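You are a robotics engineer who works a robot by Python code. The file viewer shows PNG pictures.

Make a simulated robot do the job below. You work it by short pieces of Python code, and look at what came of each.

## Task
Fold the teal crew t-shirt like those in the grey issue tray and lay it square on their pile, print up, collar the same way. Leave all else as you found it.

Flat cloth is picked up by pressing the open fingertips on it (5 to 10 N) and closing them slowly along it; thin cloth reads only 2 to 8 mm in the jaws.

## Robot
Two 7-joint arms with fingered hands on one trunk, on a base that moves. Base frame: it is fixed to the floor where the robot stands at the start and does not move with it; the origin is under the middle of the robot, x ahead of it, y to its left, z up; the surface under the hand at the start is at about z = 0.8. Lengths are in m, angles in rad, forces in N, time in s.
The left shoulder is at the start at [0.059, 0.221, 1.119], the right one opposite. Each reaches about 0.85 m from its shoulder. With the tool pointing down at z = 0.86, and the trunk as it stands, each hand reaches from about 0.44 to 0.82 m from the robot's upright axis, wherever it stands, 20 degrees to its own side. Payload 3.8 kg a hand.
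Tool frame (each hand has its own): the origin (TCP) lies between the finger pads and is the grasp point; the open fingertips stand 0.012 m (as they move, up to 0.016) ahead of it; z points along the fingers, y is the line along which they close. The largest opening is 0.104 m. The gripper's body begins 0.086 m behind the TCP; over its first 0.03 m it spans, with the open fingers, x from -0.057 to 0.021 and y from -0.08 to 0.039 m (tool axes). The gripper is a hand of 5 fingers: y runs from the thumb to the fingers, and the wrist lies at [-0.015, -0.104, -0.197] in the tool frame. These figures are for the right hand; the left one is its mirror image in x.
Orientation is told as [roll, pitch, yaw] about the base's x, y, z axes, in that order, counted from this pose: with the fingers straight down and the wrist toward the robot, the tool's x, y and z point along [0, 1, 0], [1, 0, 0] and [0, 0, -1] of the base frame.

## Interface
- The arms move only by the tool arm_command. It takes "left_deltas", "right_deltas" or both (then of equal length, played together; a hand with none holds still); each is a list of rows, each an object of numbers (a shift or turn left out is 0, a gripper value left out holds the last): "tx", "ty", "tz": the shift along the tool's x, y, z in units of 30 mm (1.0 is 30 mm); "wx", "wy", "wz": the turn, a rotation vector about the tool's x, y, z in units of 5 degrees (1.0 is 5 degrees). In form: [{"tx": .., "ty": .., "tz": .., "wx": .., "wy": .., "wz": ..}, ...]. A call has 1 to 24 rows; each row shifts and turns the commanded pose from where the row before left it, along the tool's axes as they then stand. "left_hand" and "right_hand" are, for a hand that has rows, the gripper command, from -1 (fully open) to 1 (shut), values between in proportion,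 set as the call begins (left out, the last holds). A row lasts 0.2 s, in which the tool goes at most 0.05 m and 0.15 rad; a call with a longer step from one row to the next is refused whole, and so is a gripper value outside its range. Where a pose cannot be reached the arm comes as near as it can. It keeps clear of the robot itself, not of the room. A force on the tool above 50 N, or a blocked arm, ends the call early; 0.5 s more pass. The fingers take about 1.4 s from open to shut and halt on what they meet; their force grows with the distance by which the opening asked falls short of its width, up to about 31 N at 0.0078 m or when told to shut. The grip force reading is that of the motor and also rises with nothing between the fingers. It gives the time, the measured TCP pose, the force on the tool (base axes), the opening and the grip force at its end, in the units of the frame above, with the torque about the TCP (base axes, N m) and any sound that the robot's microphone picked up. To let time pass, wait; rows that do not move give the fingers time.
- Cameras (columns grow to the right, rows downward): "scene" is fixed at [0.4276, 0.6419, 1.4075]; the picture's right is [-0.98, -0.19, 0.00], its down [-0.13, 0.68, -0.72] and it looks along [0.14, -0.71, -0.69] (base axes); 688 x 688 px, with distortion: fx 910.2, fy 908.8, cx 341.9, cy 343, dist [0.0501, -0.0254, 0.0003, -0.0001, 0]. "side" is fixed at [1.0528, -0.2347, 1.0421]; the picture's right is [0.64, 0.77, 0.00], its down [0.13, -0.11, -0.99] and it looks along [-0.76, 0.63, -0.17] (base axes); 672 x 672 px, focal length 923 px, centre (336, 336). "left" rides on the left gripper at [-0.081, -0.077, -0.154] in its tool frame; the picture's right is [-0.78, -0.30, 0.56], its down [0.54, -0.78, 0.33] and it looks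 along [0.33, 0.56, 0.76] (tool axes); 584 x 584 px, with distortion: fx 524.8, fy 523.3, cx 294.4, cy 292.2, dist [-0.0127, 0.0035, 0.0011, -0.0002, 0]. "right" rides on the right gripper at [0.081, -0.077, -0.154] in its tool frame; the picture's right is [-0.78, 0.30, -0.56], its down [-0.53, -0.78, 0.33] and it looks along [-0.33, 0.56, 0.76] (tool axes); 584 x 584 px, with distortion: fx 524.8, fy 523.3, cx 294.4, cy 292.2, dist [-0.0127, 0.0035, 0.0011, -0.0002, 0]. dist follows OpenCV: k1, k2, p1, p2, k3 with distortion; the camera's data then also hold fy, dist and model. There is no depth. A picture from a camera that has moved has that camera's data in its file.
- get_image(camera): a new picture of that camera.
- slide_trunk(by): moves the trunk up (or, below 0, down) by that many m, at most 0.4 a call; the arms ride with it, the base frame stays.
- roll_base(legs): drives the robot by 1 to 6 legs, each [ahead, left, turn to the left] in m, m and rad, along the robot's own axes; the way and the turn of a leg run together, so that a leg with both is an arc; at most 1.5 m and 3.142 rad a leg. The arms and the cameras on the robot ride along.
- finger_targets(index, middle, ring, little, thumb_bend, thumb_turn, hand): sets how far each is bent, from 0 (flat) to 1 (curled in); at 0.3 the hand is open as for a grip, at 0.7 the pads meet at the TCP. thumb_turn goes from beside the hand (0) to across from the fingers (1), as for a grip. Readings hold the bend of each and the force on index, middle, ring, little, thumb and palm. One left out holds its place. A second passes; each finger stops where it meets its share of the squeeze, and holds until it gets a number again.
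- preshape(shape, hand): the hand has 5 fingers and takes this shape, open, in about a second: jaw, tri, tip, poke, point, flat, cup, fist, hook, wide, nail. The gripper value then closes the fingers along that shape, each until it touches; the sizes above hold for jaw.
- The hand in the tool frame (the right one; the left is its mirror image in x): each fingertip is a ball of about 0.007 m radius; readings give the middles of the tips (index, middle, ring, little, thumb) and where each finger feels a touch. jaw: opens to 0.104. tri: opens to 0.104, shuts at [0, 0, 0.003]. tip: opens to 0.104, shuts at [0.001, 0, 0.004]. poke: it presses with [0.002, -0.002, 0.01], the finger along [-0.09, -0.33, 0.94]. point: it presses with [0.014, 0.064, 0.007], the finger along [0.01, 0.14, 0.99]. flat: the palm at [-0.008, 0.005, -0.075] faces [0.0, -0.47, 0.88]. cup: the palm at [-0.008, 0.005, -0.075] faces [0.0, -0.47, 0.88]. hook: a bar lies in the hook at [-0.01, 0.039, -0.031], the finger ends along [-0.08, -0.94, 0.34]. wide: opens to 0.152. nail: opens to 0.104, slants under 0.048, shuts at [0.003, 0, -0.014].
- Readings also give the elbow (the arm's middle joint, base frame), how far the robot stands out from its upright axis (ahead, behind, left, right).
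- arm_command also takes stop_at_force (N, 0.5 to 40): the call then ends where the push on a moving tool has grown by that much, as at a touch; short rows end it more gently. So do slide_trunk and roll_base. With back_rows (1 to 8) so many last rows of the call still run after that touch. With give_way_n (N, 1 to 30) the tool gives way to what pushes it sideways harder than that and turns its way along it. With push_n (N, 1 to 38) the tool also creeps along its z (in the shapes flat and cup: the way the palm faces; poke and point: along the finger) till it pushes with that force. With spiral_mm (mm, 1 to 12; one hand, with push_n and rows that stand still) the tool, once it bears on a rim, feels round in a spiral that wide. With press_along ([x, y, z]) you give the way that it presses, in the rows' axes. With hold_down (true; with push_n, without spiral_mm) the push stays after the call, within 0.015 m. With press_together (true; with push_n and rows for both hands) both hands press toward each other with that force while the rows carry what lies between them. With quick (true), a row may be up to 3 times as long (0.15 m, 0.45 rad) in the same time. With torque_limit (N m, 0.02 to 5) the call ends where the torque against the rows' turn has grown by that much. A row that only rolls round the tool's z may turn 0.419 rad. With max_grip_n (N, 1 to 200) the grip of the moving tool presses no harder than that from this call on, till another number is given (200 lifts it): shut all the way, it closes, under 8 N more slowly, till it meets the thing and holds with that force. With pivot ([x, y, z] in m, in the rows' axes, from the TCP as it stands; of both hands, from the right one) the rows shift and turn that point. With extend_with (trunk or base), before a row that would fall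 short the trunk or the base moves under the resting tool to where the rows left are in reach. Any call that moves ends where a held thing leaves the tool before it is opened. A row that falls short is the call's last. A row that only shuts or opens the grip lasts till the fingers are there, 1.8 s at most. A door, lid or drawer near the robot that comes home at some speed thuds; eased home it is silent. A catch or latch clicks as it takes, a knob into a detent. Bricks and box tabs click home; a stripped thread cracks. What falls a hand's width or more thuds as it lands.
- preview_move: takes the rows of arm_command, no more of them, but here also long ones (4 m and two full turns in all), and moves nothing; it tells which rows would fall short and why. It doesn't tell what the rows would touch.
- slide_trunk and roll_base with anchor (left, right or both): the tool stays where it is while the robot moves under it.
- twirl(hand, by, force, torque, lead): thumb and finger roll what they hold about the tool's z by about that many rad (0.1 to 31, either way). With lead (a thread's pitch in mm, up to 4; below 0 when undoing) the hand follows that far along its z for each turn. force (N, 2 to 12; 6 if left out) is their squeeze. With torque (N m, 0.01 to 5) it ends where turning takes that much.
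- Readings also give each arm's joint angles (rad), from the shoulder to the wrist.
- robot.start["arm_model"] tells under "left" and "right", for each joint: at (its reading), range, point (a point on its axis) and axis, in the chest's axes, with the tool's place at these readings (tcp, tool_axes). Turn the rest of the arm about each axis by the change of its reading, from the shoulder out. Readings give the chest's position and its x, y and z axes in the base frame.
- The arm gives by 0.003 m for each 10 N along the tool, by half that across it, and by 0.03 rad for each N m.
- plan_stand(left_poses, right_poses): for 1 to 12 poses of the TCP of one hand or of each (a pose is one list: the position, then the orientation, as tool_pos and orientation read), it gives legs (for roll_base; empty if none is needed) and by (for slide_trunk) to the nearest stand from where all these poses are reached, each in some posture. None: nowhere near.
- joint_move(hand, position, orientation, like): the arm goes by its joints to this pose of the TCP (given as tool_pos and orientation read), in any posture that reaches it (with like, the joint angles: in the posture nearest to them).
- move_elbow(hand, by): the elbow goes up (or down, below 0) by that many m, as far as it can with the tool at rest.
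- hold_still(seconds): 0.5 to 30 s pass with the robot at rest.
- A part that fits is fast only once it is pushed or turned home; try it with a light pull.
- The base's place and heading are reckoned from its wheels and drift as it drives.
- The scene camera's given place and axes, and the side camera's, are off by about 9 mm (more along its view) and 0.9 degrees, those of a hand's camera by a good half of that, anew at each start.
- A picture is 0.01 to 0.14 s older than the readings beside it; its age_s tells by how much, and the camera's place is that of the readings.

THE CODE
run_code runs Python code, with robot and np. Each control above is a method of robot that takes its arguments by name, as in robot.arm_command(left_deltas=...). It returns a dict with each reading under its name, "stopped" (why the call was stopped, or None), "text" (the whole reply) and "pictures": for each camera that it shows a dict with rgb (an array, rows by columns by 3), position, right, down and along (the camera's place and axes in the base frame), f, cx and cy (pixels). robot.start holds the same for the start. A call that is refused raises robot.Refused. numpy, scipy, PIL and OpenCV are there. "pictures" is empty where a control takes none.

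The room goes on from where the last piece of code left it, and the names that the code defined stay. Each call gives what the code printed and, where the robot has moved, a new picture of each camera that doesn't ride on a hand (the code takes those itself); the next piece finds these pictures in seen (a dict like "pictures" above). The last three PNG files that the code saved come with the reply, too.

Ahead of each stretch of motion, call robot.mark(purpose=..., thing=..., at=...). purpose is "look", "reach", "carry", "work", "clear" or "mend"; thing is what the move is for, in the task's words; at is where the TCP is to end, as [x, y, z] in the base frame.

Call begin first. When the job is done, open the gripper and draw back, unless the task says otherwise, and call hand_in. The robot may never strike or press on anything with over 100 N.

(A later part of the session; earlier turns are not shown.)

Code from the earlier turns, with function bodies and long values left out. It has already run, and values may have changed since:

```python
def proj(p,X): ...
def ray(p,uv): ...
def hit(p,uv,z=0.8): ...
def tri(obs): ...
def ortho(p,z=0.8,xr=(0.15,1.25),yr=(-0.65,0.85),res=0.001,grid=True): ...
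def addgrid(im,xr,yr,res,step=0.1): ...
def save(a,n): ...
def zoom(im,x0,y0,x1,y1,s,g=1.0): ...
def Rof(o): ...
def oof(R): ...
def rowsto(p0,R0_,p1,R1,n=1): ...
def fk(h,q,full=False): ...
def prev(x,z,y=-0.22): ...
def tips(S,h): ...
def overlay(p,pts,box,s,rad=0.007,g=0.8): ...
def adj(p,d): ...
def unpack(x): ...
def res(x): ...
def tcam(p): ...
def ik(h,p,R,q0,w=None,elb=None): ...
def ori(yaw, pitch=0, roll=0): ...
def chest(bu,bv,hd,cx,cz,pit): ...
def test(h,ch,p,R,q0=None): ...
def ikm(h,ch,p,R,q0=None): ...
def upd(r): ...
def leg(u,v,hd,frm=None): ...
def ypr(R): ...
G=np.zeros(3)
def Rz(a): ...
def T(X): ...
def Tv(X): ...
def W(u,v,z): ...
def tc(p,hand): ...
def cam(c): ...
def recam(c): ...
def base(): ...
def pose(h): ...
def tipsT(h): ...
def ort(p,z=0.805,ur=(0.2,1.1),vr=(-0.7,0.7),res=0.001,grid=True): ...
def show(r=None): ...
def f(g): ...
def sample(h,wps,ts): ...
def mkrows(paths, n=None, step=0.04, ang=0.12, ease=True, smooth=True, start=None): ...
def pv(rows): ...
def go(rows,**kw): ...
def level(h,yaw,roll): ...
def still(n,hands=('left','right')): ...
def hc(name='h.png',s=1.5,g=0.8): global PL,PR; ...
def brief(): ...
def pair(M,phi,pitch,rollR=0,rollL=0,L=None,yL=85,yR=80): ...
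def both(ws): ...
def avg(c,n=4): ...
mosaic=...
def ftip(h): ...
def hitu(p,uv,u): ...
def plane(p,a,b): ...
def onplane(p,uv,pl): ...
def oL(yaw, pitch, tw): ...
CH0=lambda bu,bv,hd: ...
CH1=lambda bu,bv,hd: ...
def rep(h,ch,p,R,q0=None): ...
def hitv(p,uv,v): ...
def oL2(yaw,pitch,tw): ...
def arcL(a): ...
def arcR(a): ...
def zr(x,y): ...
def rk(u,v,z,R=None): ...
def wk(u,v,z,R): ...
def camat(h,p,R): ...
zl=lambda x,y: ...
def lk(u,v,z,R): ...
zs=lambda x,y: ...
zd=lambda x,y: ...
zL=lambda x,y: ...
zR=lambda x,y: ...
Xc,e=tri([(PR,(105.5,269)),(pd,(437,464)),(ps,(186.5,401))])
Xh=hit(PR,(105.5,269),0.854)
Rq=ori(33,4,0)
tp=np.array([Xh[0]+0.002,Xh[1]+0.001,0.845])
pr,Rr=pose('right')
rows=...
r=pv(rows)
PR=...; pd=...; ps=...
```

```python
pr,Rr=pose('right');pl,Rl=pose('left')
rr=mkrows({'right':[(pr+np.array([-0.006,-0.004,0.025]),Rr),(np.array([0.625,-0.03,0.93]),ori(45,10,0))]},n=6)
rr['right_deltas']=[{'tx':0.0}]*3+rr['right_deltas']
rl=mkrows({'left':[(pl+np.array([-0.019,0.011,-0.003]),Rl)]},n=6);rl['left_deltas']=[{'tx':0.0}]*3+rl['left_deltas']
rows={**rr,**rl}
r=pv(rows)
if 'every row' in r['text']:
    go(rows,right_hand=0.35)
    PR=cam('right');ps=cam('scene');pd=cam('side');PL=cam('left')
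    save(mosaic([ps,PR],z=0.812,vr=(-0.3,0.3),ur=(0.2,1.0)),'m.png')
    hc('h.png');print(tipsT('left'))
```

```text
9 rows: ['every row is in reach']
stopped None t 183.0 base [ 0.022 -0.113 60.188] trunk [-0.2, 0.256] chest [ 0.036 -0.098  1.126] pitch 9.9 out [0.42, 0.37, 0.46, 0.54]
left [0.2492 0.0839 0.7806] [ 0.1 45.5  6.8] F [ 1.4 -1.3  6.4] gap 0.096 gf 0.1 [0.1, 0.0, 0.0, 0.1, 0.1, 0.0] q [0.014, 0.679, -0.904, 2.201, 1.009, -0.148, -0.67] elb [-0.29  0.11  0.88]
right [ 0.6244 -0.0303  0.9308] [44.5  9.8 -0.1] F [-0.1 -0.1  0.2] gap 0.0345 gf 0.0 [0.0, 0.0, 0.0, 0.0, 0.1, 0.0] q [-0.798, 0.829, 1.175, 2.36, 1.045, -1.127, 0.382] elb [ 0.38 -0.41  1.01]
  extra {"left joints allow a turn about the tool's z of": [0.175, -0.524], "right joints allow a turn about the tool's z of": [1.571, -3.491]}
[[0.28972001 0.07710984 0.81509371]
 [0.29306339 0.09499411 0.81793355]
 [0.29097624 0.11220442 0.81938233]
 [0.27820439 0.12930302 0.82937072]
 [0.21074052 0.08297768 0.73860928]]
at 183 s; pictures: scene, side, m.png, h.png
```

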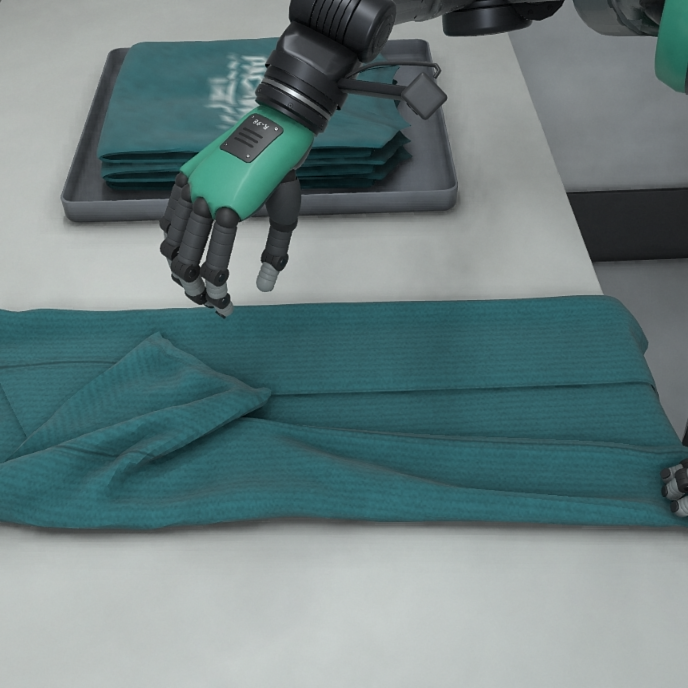

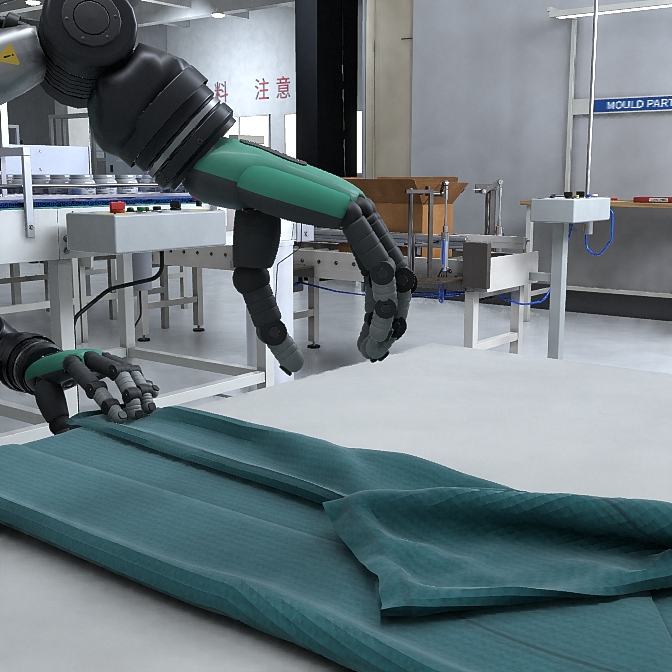

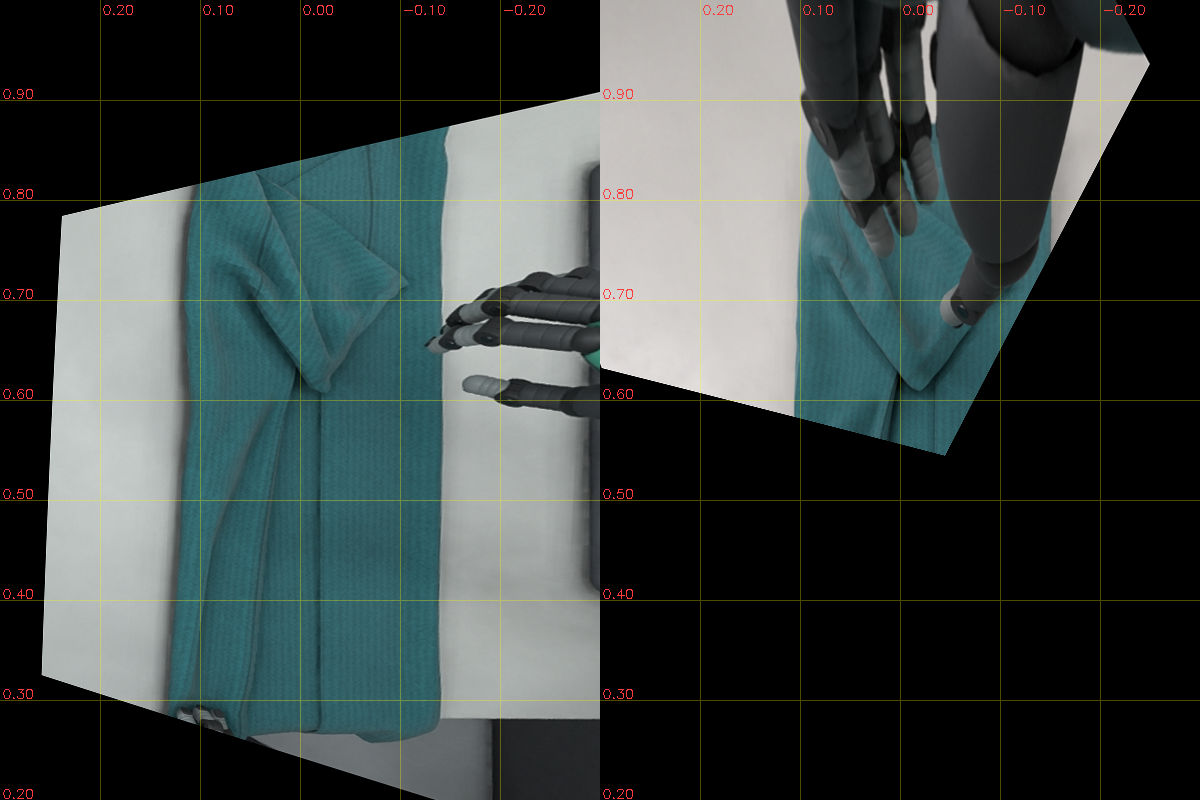

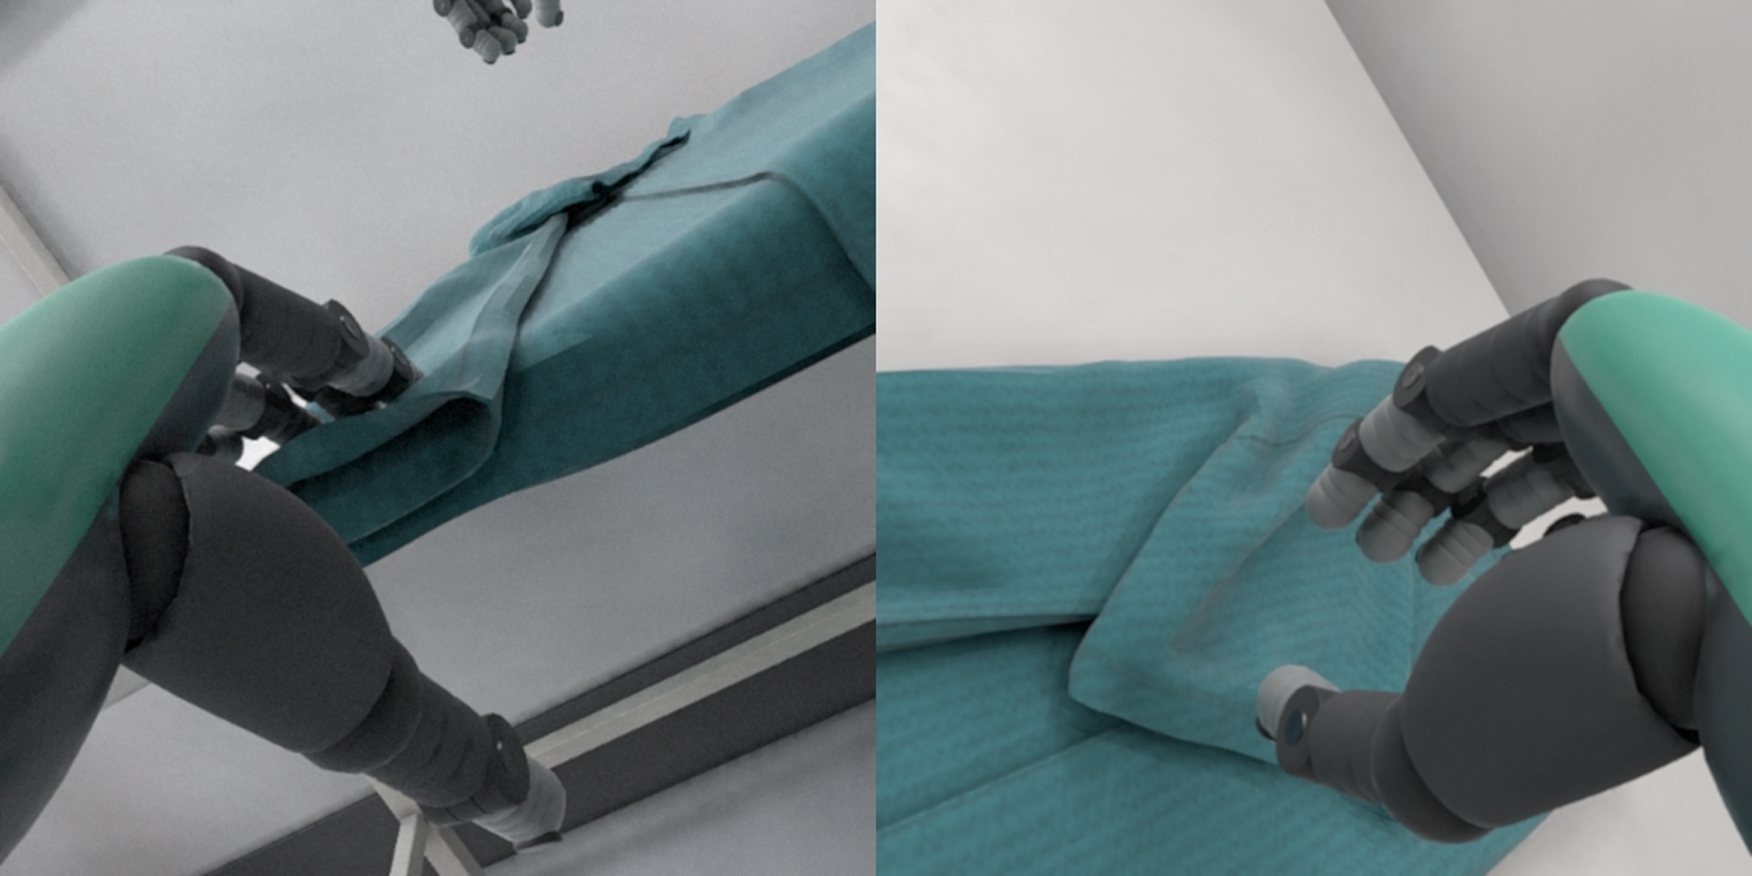

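```python
pl,Rl=pose('left');pr,Rr=pose('right')
for tgt,R in [((0.47,0.11,0.90),ori(-25,5,0)),((0.45,0.13,0.90),ori(-20,10,0)),((0.47,0.11,0.90),ori(-5,10,10)),((0.48,0.12,0.9),ori(-35,5,0))]:
    w=[(pl+np.array([-0.004,0,0.012]),Rl),(pl+np.array([-0.04,0.002,0.016]),Rl),(np.array([0.235,0.10,0.88]),ori(0,36,6)),(np.array([0.33,0.11,0.915]),ori(-8,20,4)),(np.array(tgt),R)]
    print(tgt,np.round(ypr(R)),end=' ');pv(mkrows({'left':w},step=0.04))
print(leg(0.03,-0.012,0.0))
def bp(p,R):
    return None
```

```text
(0.47, 0.11, 0.9) [-25.   5.   0.] 11 rows: ['left hand would fall short: row 4 (row 4: joint 4 at its end (1 is at the shoulder); short by 0.017 m and 0.035 rad; another posture of the arm reaches the last pose; with extend_with the robot looks for a place from which the rows are in reach)']
(0.45, 0.13, 0.9) [-20.  10.  -0.] 11 rows: ['left hand would fall short: row 4 (row 4: joint 4 at its end (1 is at the shoulder); short by 0.012 m and 0.017 rad; another posture of the arm reaches the last pose; with extend_with the robot looks for a place from which the rows are in reach)']
(0.47, 0.11, 0.9) [-5. 10. 10.] 11 rows: ['left hand would fall short: row 4 (row 4: joint 4 at its end (1 is at the shoulder); short by 0.017 m and 0.035 rad; another posture of the arm reaches the last pose; with extend_with the robot looks for a place from which the rows are in reach)']
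(0.48, 0.12, 0.9) [-35.   5.  -0.] 12 rows: ['left hand would fall short: row 4 (row 4: joint 4 at its end (1 is at the shoulder); short by 0.017 m and 0.035 rad; another posture of the arm reaches the last pose; with extend_with the robot looks for a place from which the rows are in reach)']
[0.059995149587216086, 0.08754720184119937, -1.0504754765785103]
at 183 s; pictures: scene, side
```

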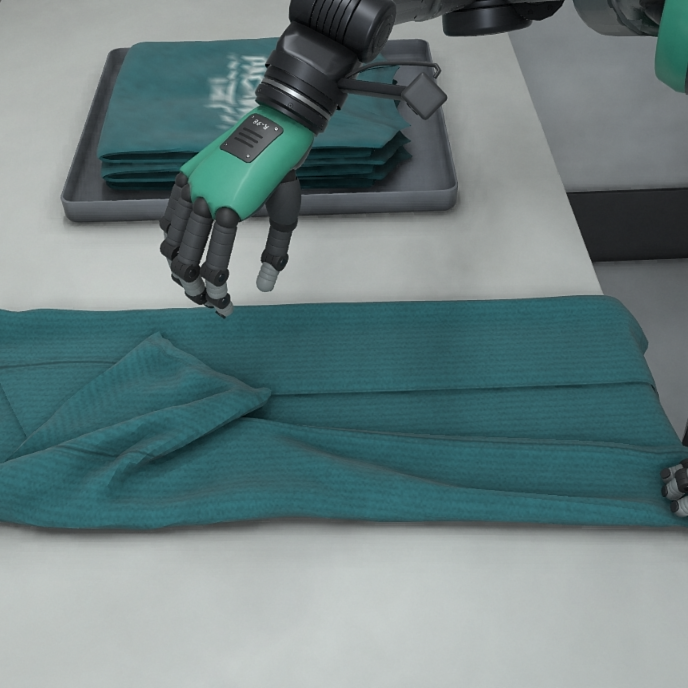

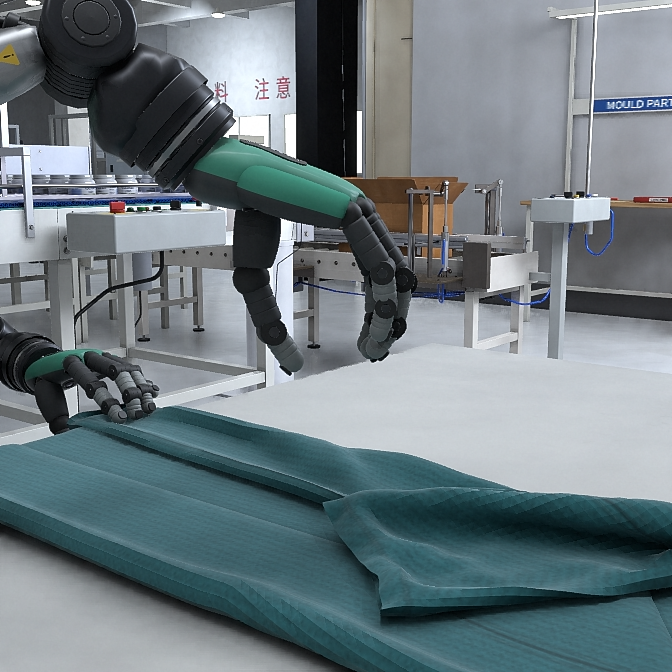

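```python
w=[(pl+np.array([-0.003,0,0.012]),Rl),(pl+np.array([-0.04,0.004,0.014]),Rl),(pl+np.array([-0.04,0.02,0.04]),ori(3,43,6))]
rows=mkrows({'left':w},step=0.02)
r=pv(rows)
if 'every row' in r['text']:
    robot.mark(purpose='clear',thing='teal crew t-shirt',at=W(0.47,0.12,0.90).tolist())
    go(rows)
    PL=cam('left');save(zoom(PL['rgb'],0,0,584,584,2.2,0.6),'h.png')
```

```text
6 rows: ['every row is in reach']
stopped None t 184.9 base [ 0.022 -0.113 60.188] trunk [-0.2, 0.256] chest [ 0.036 -0.097  1.126] pitch 9.9 out [0.43, 0.37, 0.47, 0.54]
left [0.2084 0.1045 0.8182] [ 3.2 42.3  6. ] F [0.1 0.1 0.1] gap 0.0969 gf 0.1 [0.0, 0.1, 0.0, 0.1, 0.0, 0.1] q [-0.246, 0.707, -0.623, 2.419, 0.859, -0.314, -0.545] elb [-0.33  0.07  0.9 ]
right [ 0.6247 -0.0298  0.9304] [44.7  9.9 -0. ] F [-0.1 -0.1  0.4] gap 0.0345 gf 0.0 [0.0, 0.0, 0.1, 0.1, 0.1, 0.1] q [-0.798, 0.829, 1.175, 2.36, 1.044, -1.126, 0.382] elb [ 0.38 -0.41  1.01]
  extra {"left joints allow a turn about the tool's z of": [4.014, -0.698]}
at 185 s; pictures: scene, side, h.png
```

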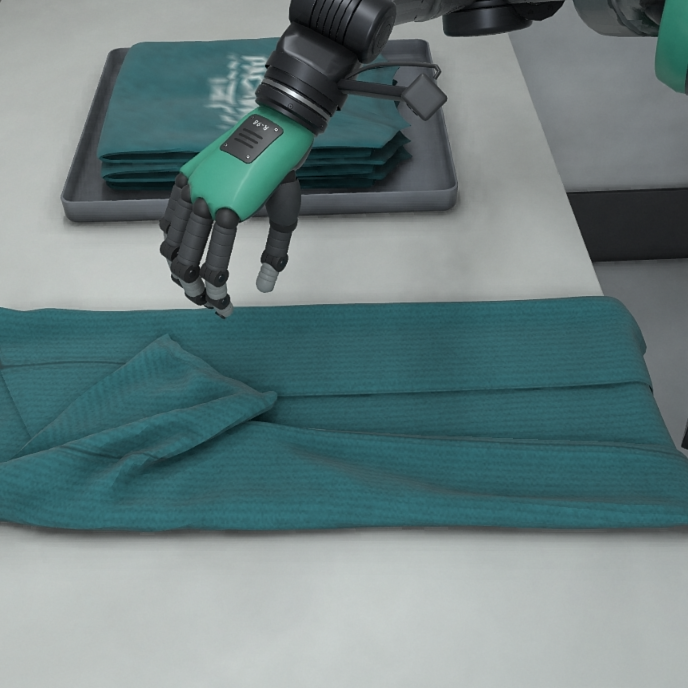

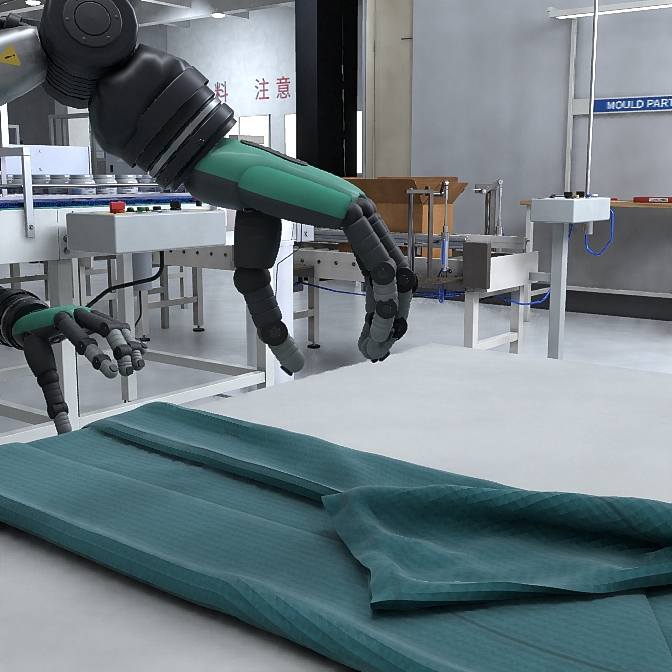

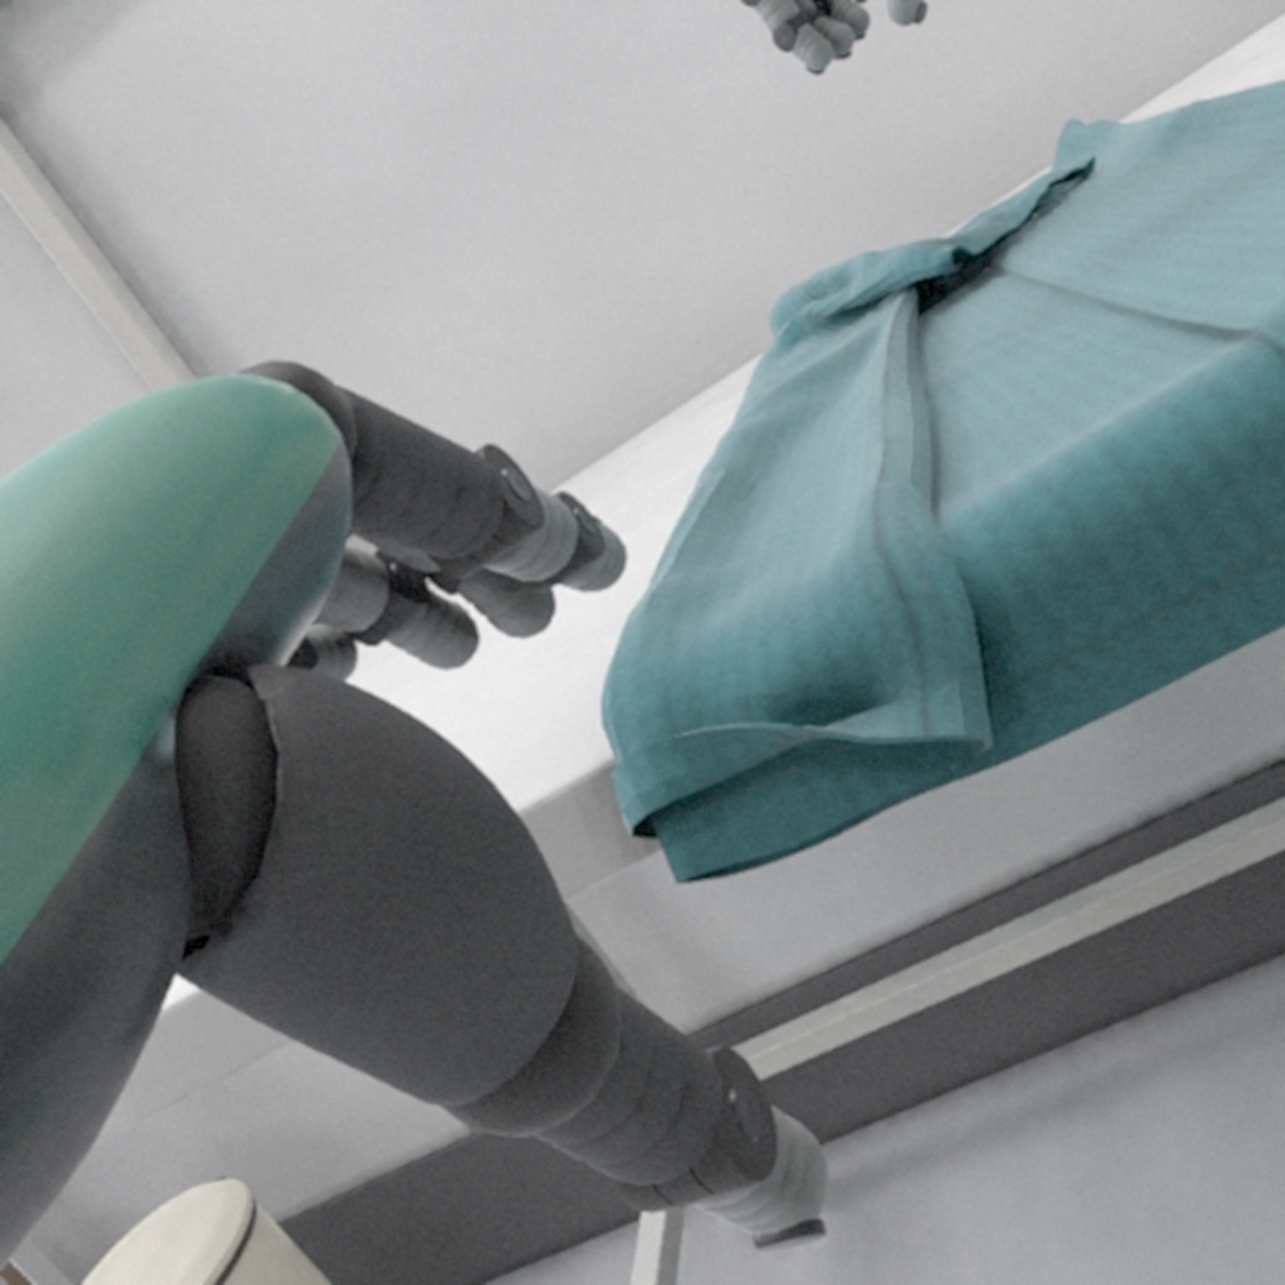

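```python
w=[(np.array([0.26,0.14,0.885]),ori(3,33,5)),(np.array([0.35,0.135,0.915]),ori(-8,18,3)),(np.array([0.485,0.125,0.905]),ori(-25,3,0))]
wr=[(np.array([0.60,-0.06,0.925]),ori(42,5,0)),(np.array([0.585,-0.095,0.915]),ori(40,0,0))]
rows={**mkrows({'left':w},n=10),**mkrows({'right':wr},n=10)}
r=pv(rows)
if 'every row' in r['text']:
    robot.mark(purpose='reach',thing='teal crew t-shirt: side flaps',at=W(0.52,0.09,0.84).tolist())
    go(rows,right_hand=-0.9)
    r=upd(robot.roll_base(legs=[leg(0.025,-0.01,0.0)],anchor='both'));show()
    ps=cam('scene');pd=cam('side');hc('h.png')
```

```text
10 rows: ['every row is in reach']
stopped None t 187.3 base [ 0.022 -0.113 60.188] trunk [-0.2, 0.256] chest [ 0.037 -0.097  1.126] pitch 10.0 out [0.5, 0.37, 0.33, 0.54]
left [0.4855 0.1245 0.9048] [-25.1   2.4   0. ] F [-0.4  0.3 -0.2] gap 0.0969 gf 0.1 [0.1, 0.0, 0.0, 0.0, 0.0, 0.1] q [1.34, -0.223, -1.161, 1.21, 1.157, -1.185, -0.234] elb [0.07 0.23 1.02]
right [ 0.5859 -0.0952  0.9142] [40.1 -0.  -0. ] F [-0.2 -0.1  0.6] gap 0.0957 gf 0.1 [0.0, 0.0, 0.0, 0.0, 0.1, 0.1] q [-0.817, 0.654, 1.269, 2.452, 1.119, -1.347, 0.323] elb [ 0.34 -0.42  0.99]
  extra {"left joints allow a turn about the tool's z of": [0.524, -1.396], "right joints allow a turn about the tool's z of": [0.175, -2.618]}
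stopped None t 196.2 base [ 0.029 -0.014  1.173] trunk [-0.2, 0.257] chest [ 0.049 -0.013  1.126] pitch 9.9 out [0.64, 0.39, 0.54, 0.47]
left [0.4834 0.1293 0.9049] [-24.3   3.   -0.3] F [ 1.1  0.5 -0.1] gap 0.0969 gf 0.1 [0.1, 0.1, 0.0, 0.0, 0.0, 0.0] q [0.934, 1.056, -0.798, 2.327, 0.902, -1.281, 0.648] elb [0.21 0.45 1.02]
right [ 0.5867 -0.0888  0.9155] [41.2 -0.3  0.1] F [0.  0.  0.3] gap 0.0957 gf 0.0 [0.1, 0.0, 0.0, 0.0, 0.0, 0.1] q [-0.929, 2.417, 0.977, 1.806, 1.627, -0.628, 0.374] elb [ 0.31 -0.41  1.21]
at 196 s; pictures: scene, side, h.png
```

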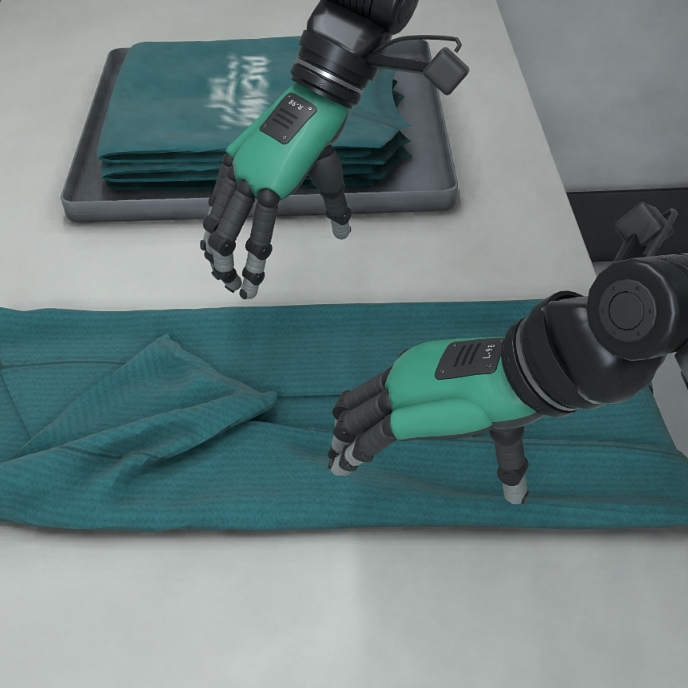

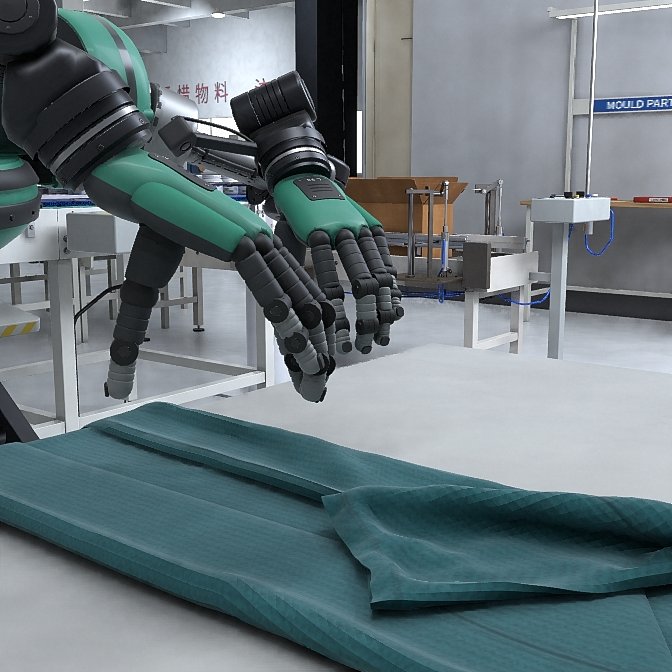

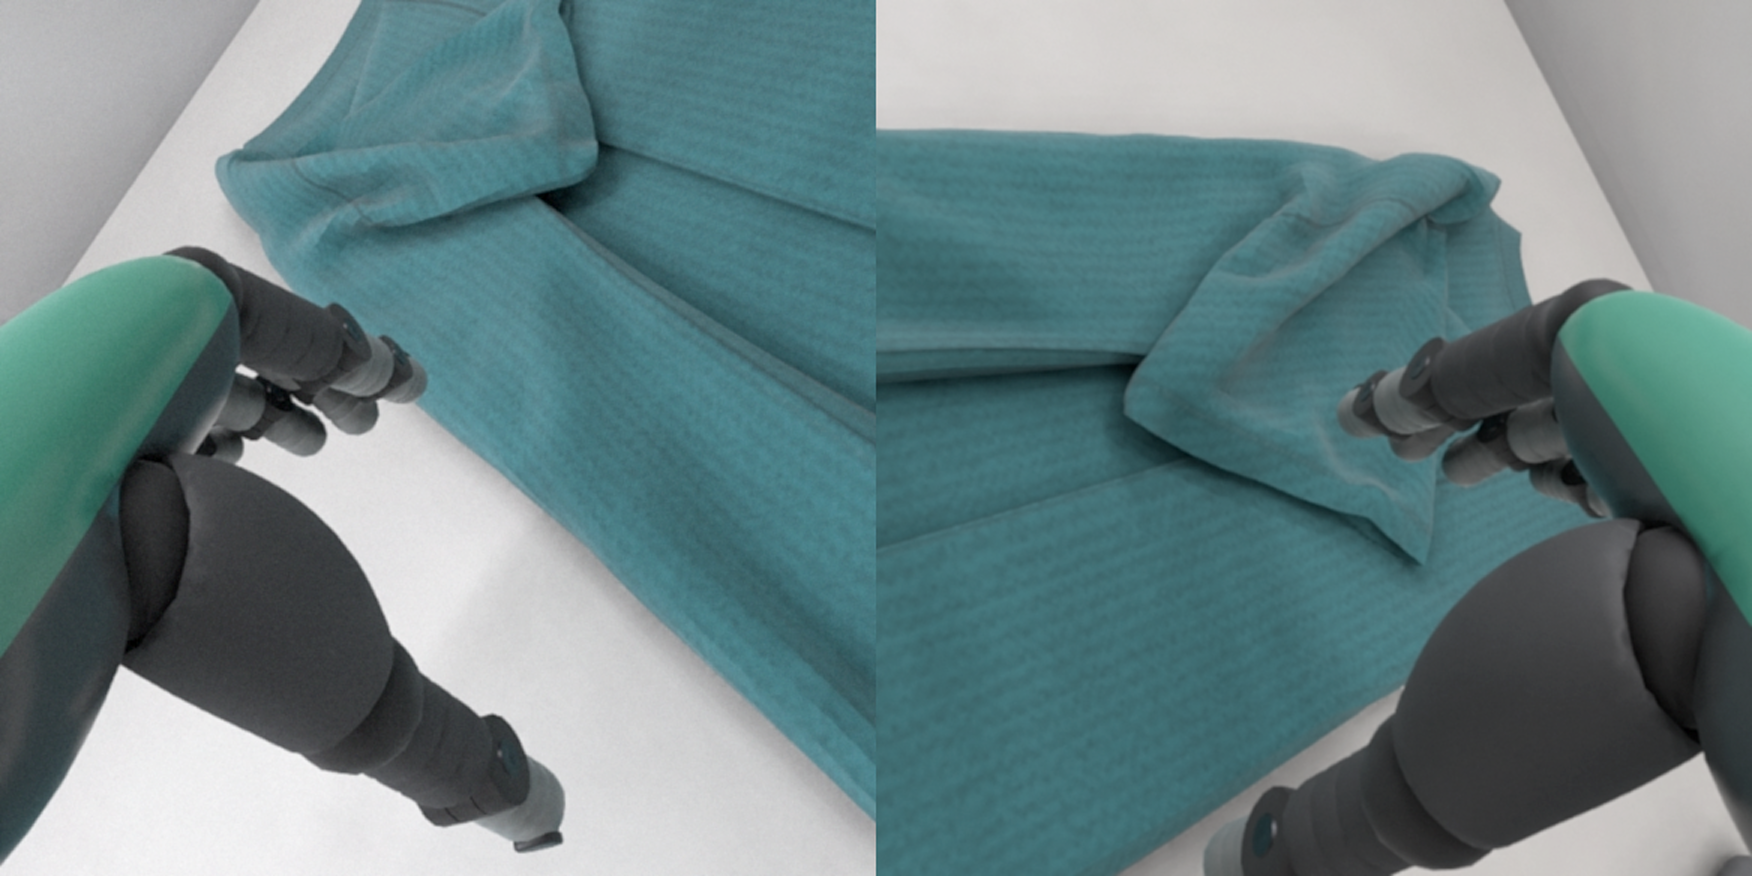

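```python
print(G)
tt=np.vstack([tipsT('left'),tipsT('right')])
save(np.hstack([overlay(ps,tt,(180,190,380,330),4.2,g=0.7),overlay(ps,tt,(320,390,540,530),4.2,g=0.7)]),'o.png')
save(overlay(pd,tt,(80,260,430,420),4.6,g=0.7),'o2.png')
for X in tt: print(np.round(X,4),np.round(proj(ps,X),1),np.round(proj(pd,X),1))
```

```text
[ 0.02736828 -0.00447556 -0.01159993]
[0.5314 0.1015 0.9034] [365.3 428.2] [335.7 347.8]
[0.5394 0.1167 0.9044] [355.3 444.1] [355.4 345. ]
[0.5469 0.1316 0.9087] [345.6 457. ] [374. 338.]
[0.5506 0.1465 0.9267] [340.8 457.6] [388.5 314.1]
[0.4315 0.1521 0.8998] [514.8 482.5] [281.5 330.8]
[ 0.6225 -0.0501  0.9111] [245.9 288.5] [302.3 389.8]
[ 0.6365 -0.0598  0.9119] [229.7 280.8] [310.2 394.9]
[ 0.6477 -0.0725  0.9147] [216.8 269.2] [311.5 397. ]
[ 0.6558 -0.0844  0.9333] [205.7 243.5] [309.2 370.1]
[ 0.5432 -0.1264  0.9136] [337.5 228.3] [114.1 390.4]
at 196 s; pictures: o.png, o2.png
```

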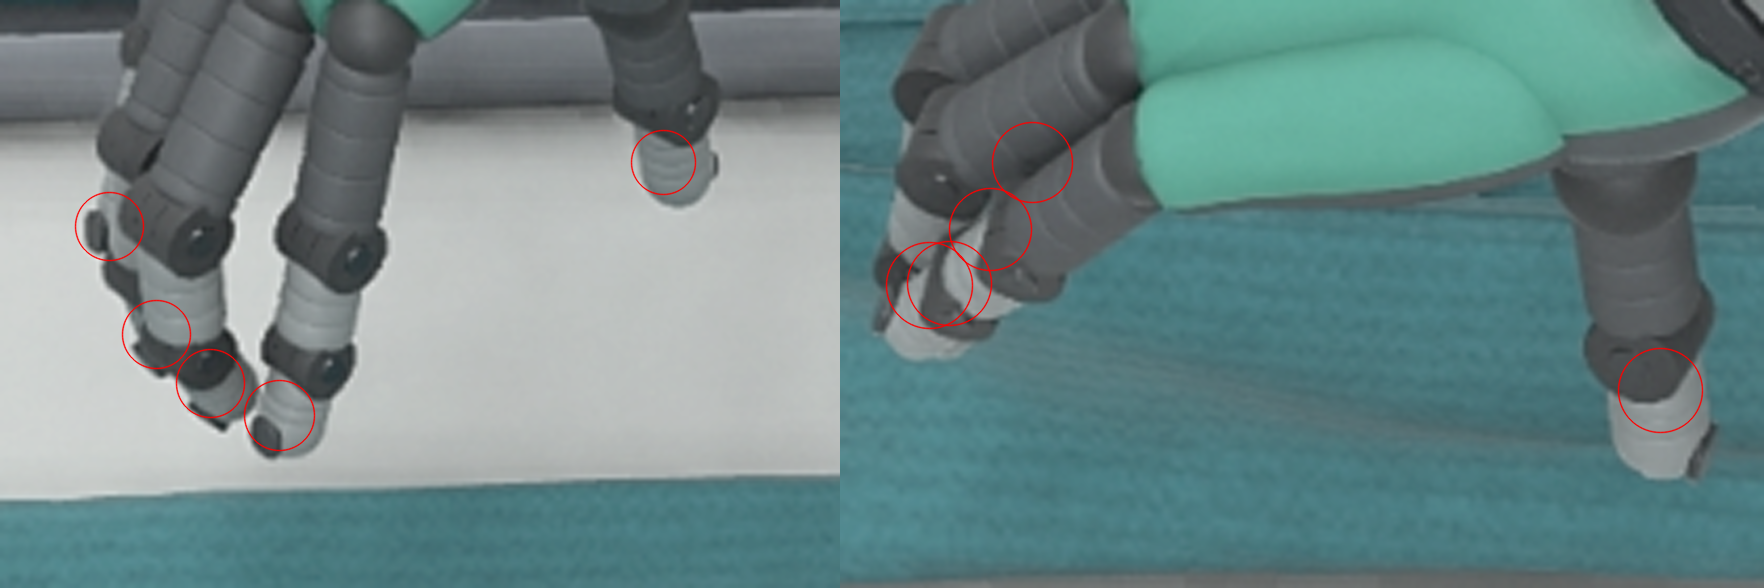

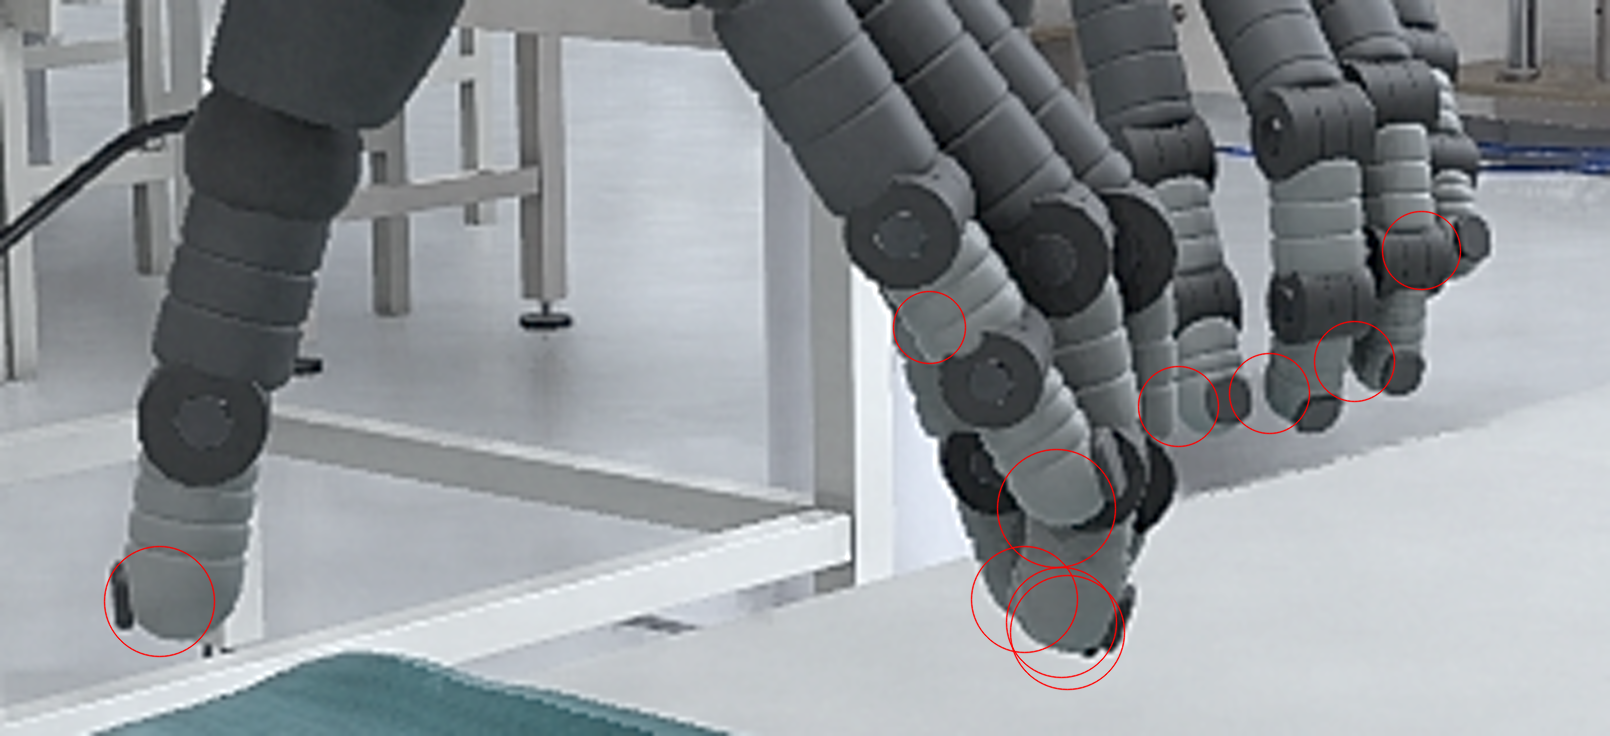

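```python
print([np.round(hit(PL,np.array(x)/1.5,0.8),3) for x in [(258,2),(160,143),(66,283)]],[np.round(hit(PR,np.array(x)/1.5,0.8),3) for x in [(1505-876,2),(1580-876,146),(1654-876,289)]])
G[2]+=0.007
PL=recam('left');PR=recam('right')
save(mosaic([ps,PL,PR],z=0.812,vr=(-0.25,0.25),ur=(0.2,1.0),res=0.0009),'m.png');show()
```

```text
[array([ 1.053, -0.06 ,  0.8  ]), array([1.052, 0.079, 0.8  ]), array([1.046, 0.218, 0.8  ])] [array([1.037, 0.243, 0.8  ]), array([1.042, 0.116, 0.8  ]), array([ 1.046, -0.005,  0.8  ])]
stopped None t 196.2 base [ 0.029 -0.007  1.173] trunk [-0.2, 0.257] chest [ 0.049 -0.006  1.126] pitch 9.9 out [0.64, 0.39, 0.54, 0.47]
left [0.4834 0.1363 0.9049] [-24.3   3.   -0.3] F [ 1.1  0.5 -0.1] gap 0.0969 gf 0.1 [0.1, 0.1, 0.0, 0.0, 0.0, 0.0] q [0.934, 1.056, -0.798, 2.327, 0.902, -1.281, 0.648] elb [0.21 0.46 1.02]
right [ 0.5867 -0.0818  0.9155] [41.2 -0.3  0.1] F [0.  0.  0.3] gap 0.0957 gf 0.0 [0.1, 0.0, 0.0, 0.0, 0.0, 0.1] q [-0.929, 2.417, 0.977, 1.806, 1.627, -0.628, 0.374] elb [ 0.31 -0.4   1.21]
at 196 s; pictures: m.png
```

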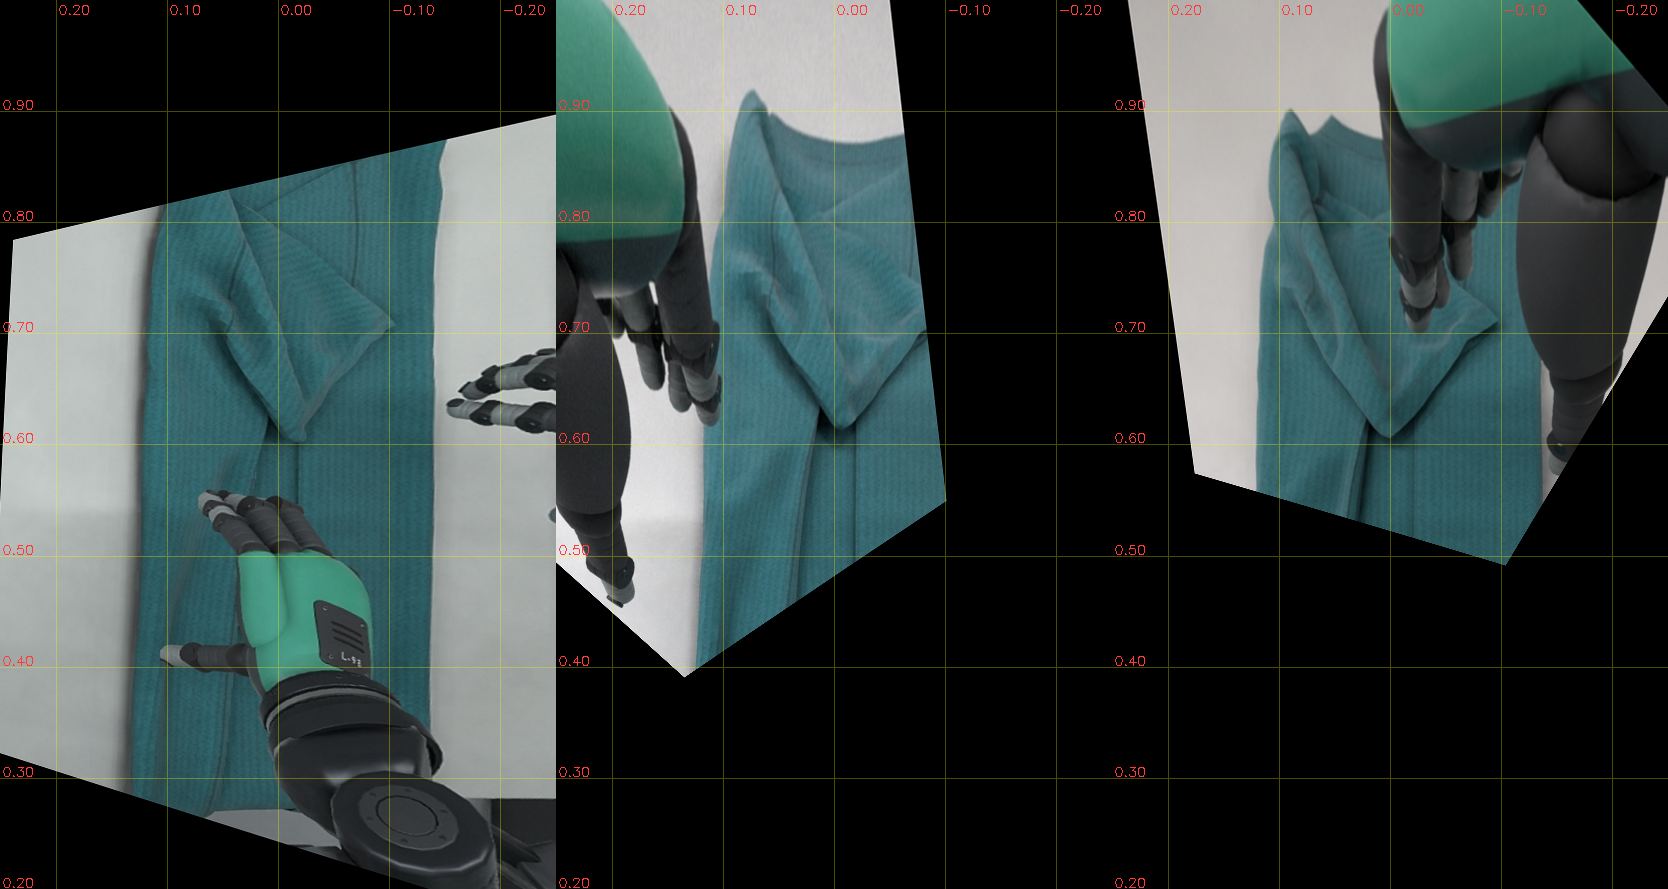

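```python
def rotG(deg,c):
    global G
    a=np.radians(deg);c=np.array([c[0],c[1],0]);t=Rz(a)@(np.array([G[1],G[2],0])-c)+c
    G[0]+=a;G[1]=t[0];G[2]=t[1]
rotG(-1.3,(0.56,0.02));print(G,base())
RA=ori(-36,-12,0);RB=ori(40,-12,0)
rows=mkrows({'left':[lk(0.55,0.08,0.865,ori(-33,-8,0)),lk(0.55,0.068,0.828,RA)],'right':[rk(0.575,-0.052,0.865,ori(40,-8,0)),rk(0.565,-0.055,0.824,RB)]},step=0.025)
r=pv(rows)
if 'every row' in r['text']:
    go(rows)
    dn_=[0,float(np.sin(np.radians(12))),float(np.cos(np.radians(12)))]
    robot.mark(purpose='work',thing='teal crew t-shirt: smooth the flaps outward to the samples\' width',at=W(*rk(0.565,-0.095,0.812,RB)[0]).tolist())
    go(still(3),push_n=2.5,press_along=dn_)
    print(tipsT('left'),tipsT('right'))
    ps=cam('scene');pd=cam('side');hc('h.png')
```

```text
[ 0.004679   -0.00488838  0.00821285] (np.float64(0.028137697355215395), np.float64(0.00464655980665305), np.float64(-0.1268416085323868))
6 rows: ['every row is in reach']
stopped None t 197.9 base [ 0.028  0.005 -0.127] trunk [-0.2, 0.257] chest [0.049 0.005 1.126] pitch 9.9 out [0.57, 0.39, 0.48, 0.46]
left [0.4977 0.0925 0.8444] [-36.1 -12.   -0.2] F [ 0.9  0.5 -0.3] gap 0.0969 gf 0.1 [0.0, 0.1, 0.1, 0.0, 0.0, 0.0] q [1.045, 0.749, -0.97, 2.016, 0.967, -1.443, 0.417] elb [0.28 0.41 0.98]
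right [ 0.5148 -0.0834  0.8394] [ 40.  -11.9  -0. ] F [-0.4 -0.   0.7] gap 0.0957 gf 0.1 [0.0, 0.0, 0.1, 0.0, 0.0, 0.0] q [-0.953, 2.487, 0.862, 1.925, 1.524, -0.674, 0.557] elb [ 0.32 -0.38  1.21]
  extra {"left joints allow a turn about the tool's z of": [3.142, -2.618], "right joints allow a turn about the tool's z of": [0.698, -0.873]}
stopped None t 198.9 base [ 0.028  0.005 -0.127] trunk [-0.2, 0.257] chest [0.049 0.005 1.126] pitch 9.9 out [0.57, 0.39, 0.48, 0.46]
left [0.498  0.0921 0.8405] [-36.1 -12.   -0.1] F [ 0.7  0.6 -0.2] gap 0.0969 gf 0.0 [0.1, 0.0, 0.0, 0.0, 0.1, 0.0] q [1.038, 0.747, -0.974, 2.012, 0.96, -1.435, 0.415] elb [0.28 0.4  0.98]
right [ 0.515  -0.0835  0.8372] [ 40.1 -11.8   0. ] F [-0.2  0.1  0.3] gap 0.0957 gf 0.1 [0.0, 0.1, 0.1, 0.1, 0.1, 0.0] q [-0.956, 2.489, 0.859, 1.923, 1.517, -0.668, 0.562] elb [ 0.32 -0.38  1.21]
  extra {'left_mean force': [0.87, 0.65, -0.34], 'right_mean force': [-0.12, -0.04, 0.34], "left joints allow a turn about the tool's z of": [3.142, -2.618], "right joints allow a turn about the tool's z of": [0.698, -0.873]}
[[0.53743863 0.05639552 0.82487113]
 [0.54856999 0.06956507 0.82545914]
 [0.55981507 0.08202499 0.82941367]
 [0.57028125 0.09303876 0.84742495]
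 [0.45224795 0.12458568 0.85025024]] [[ 0.55010659 -0.04675052  0.82244802]
 [ 0.56392876 -0.0566825   0.82239246]
 [ 0.57532628 -0.06917875  0.82511281]
 [ 0.58608317 -0.07881558  0.84358984]
 [ 0.4714592  -0.11976312  0.84678746]]
at 199 s; pictures: scene, side, h.png
```

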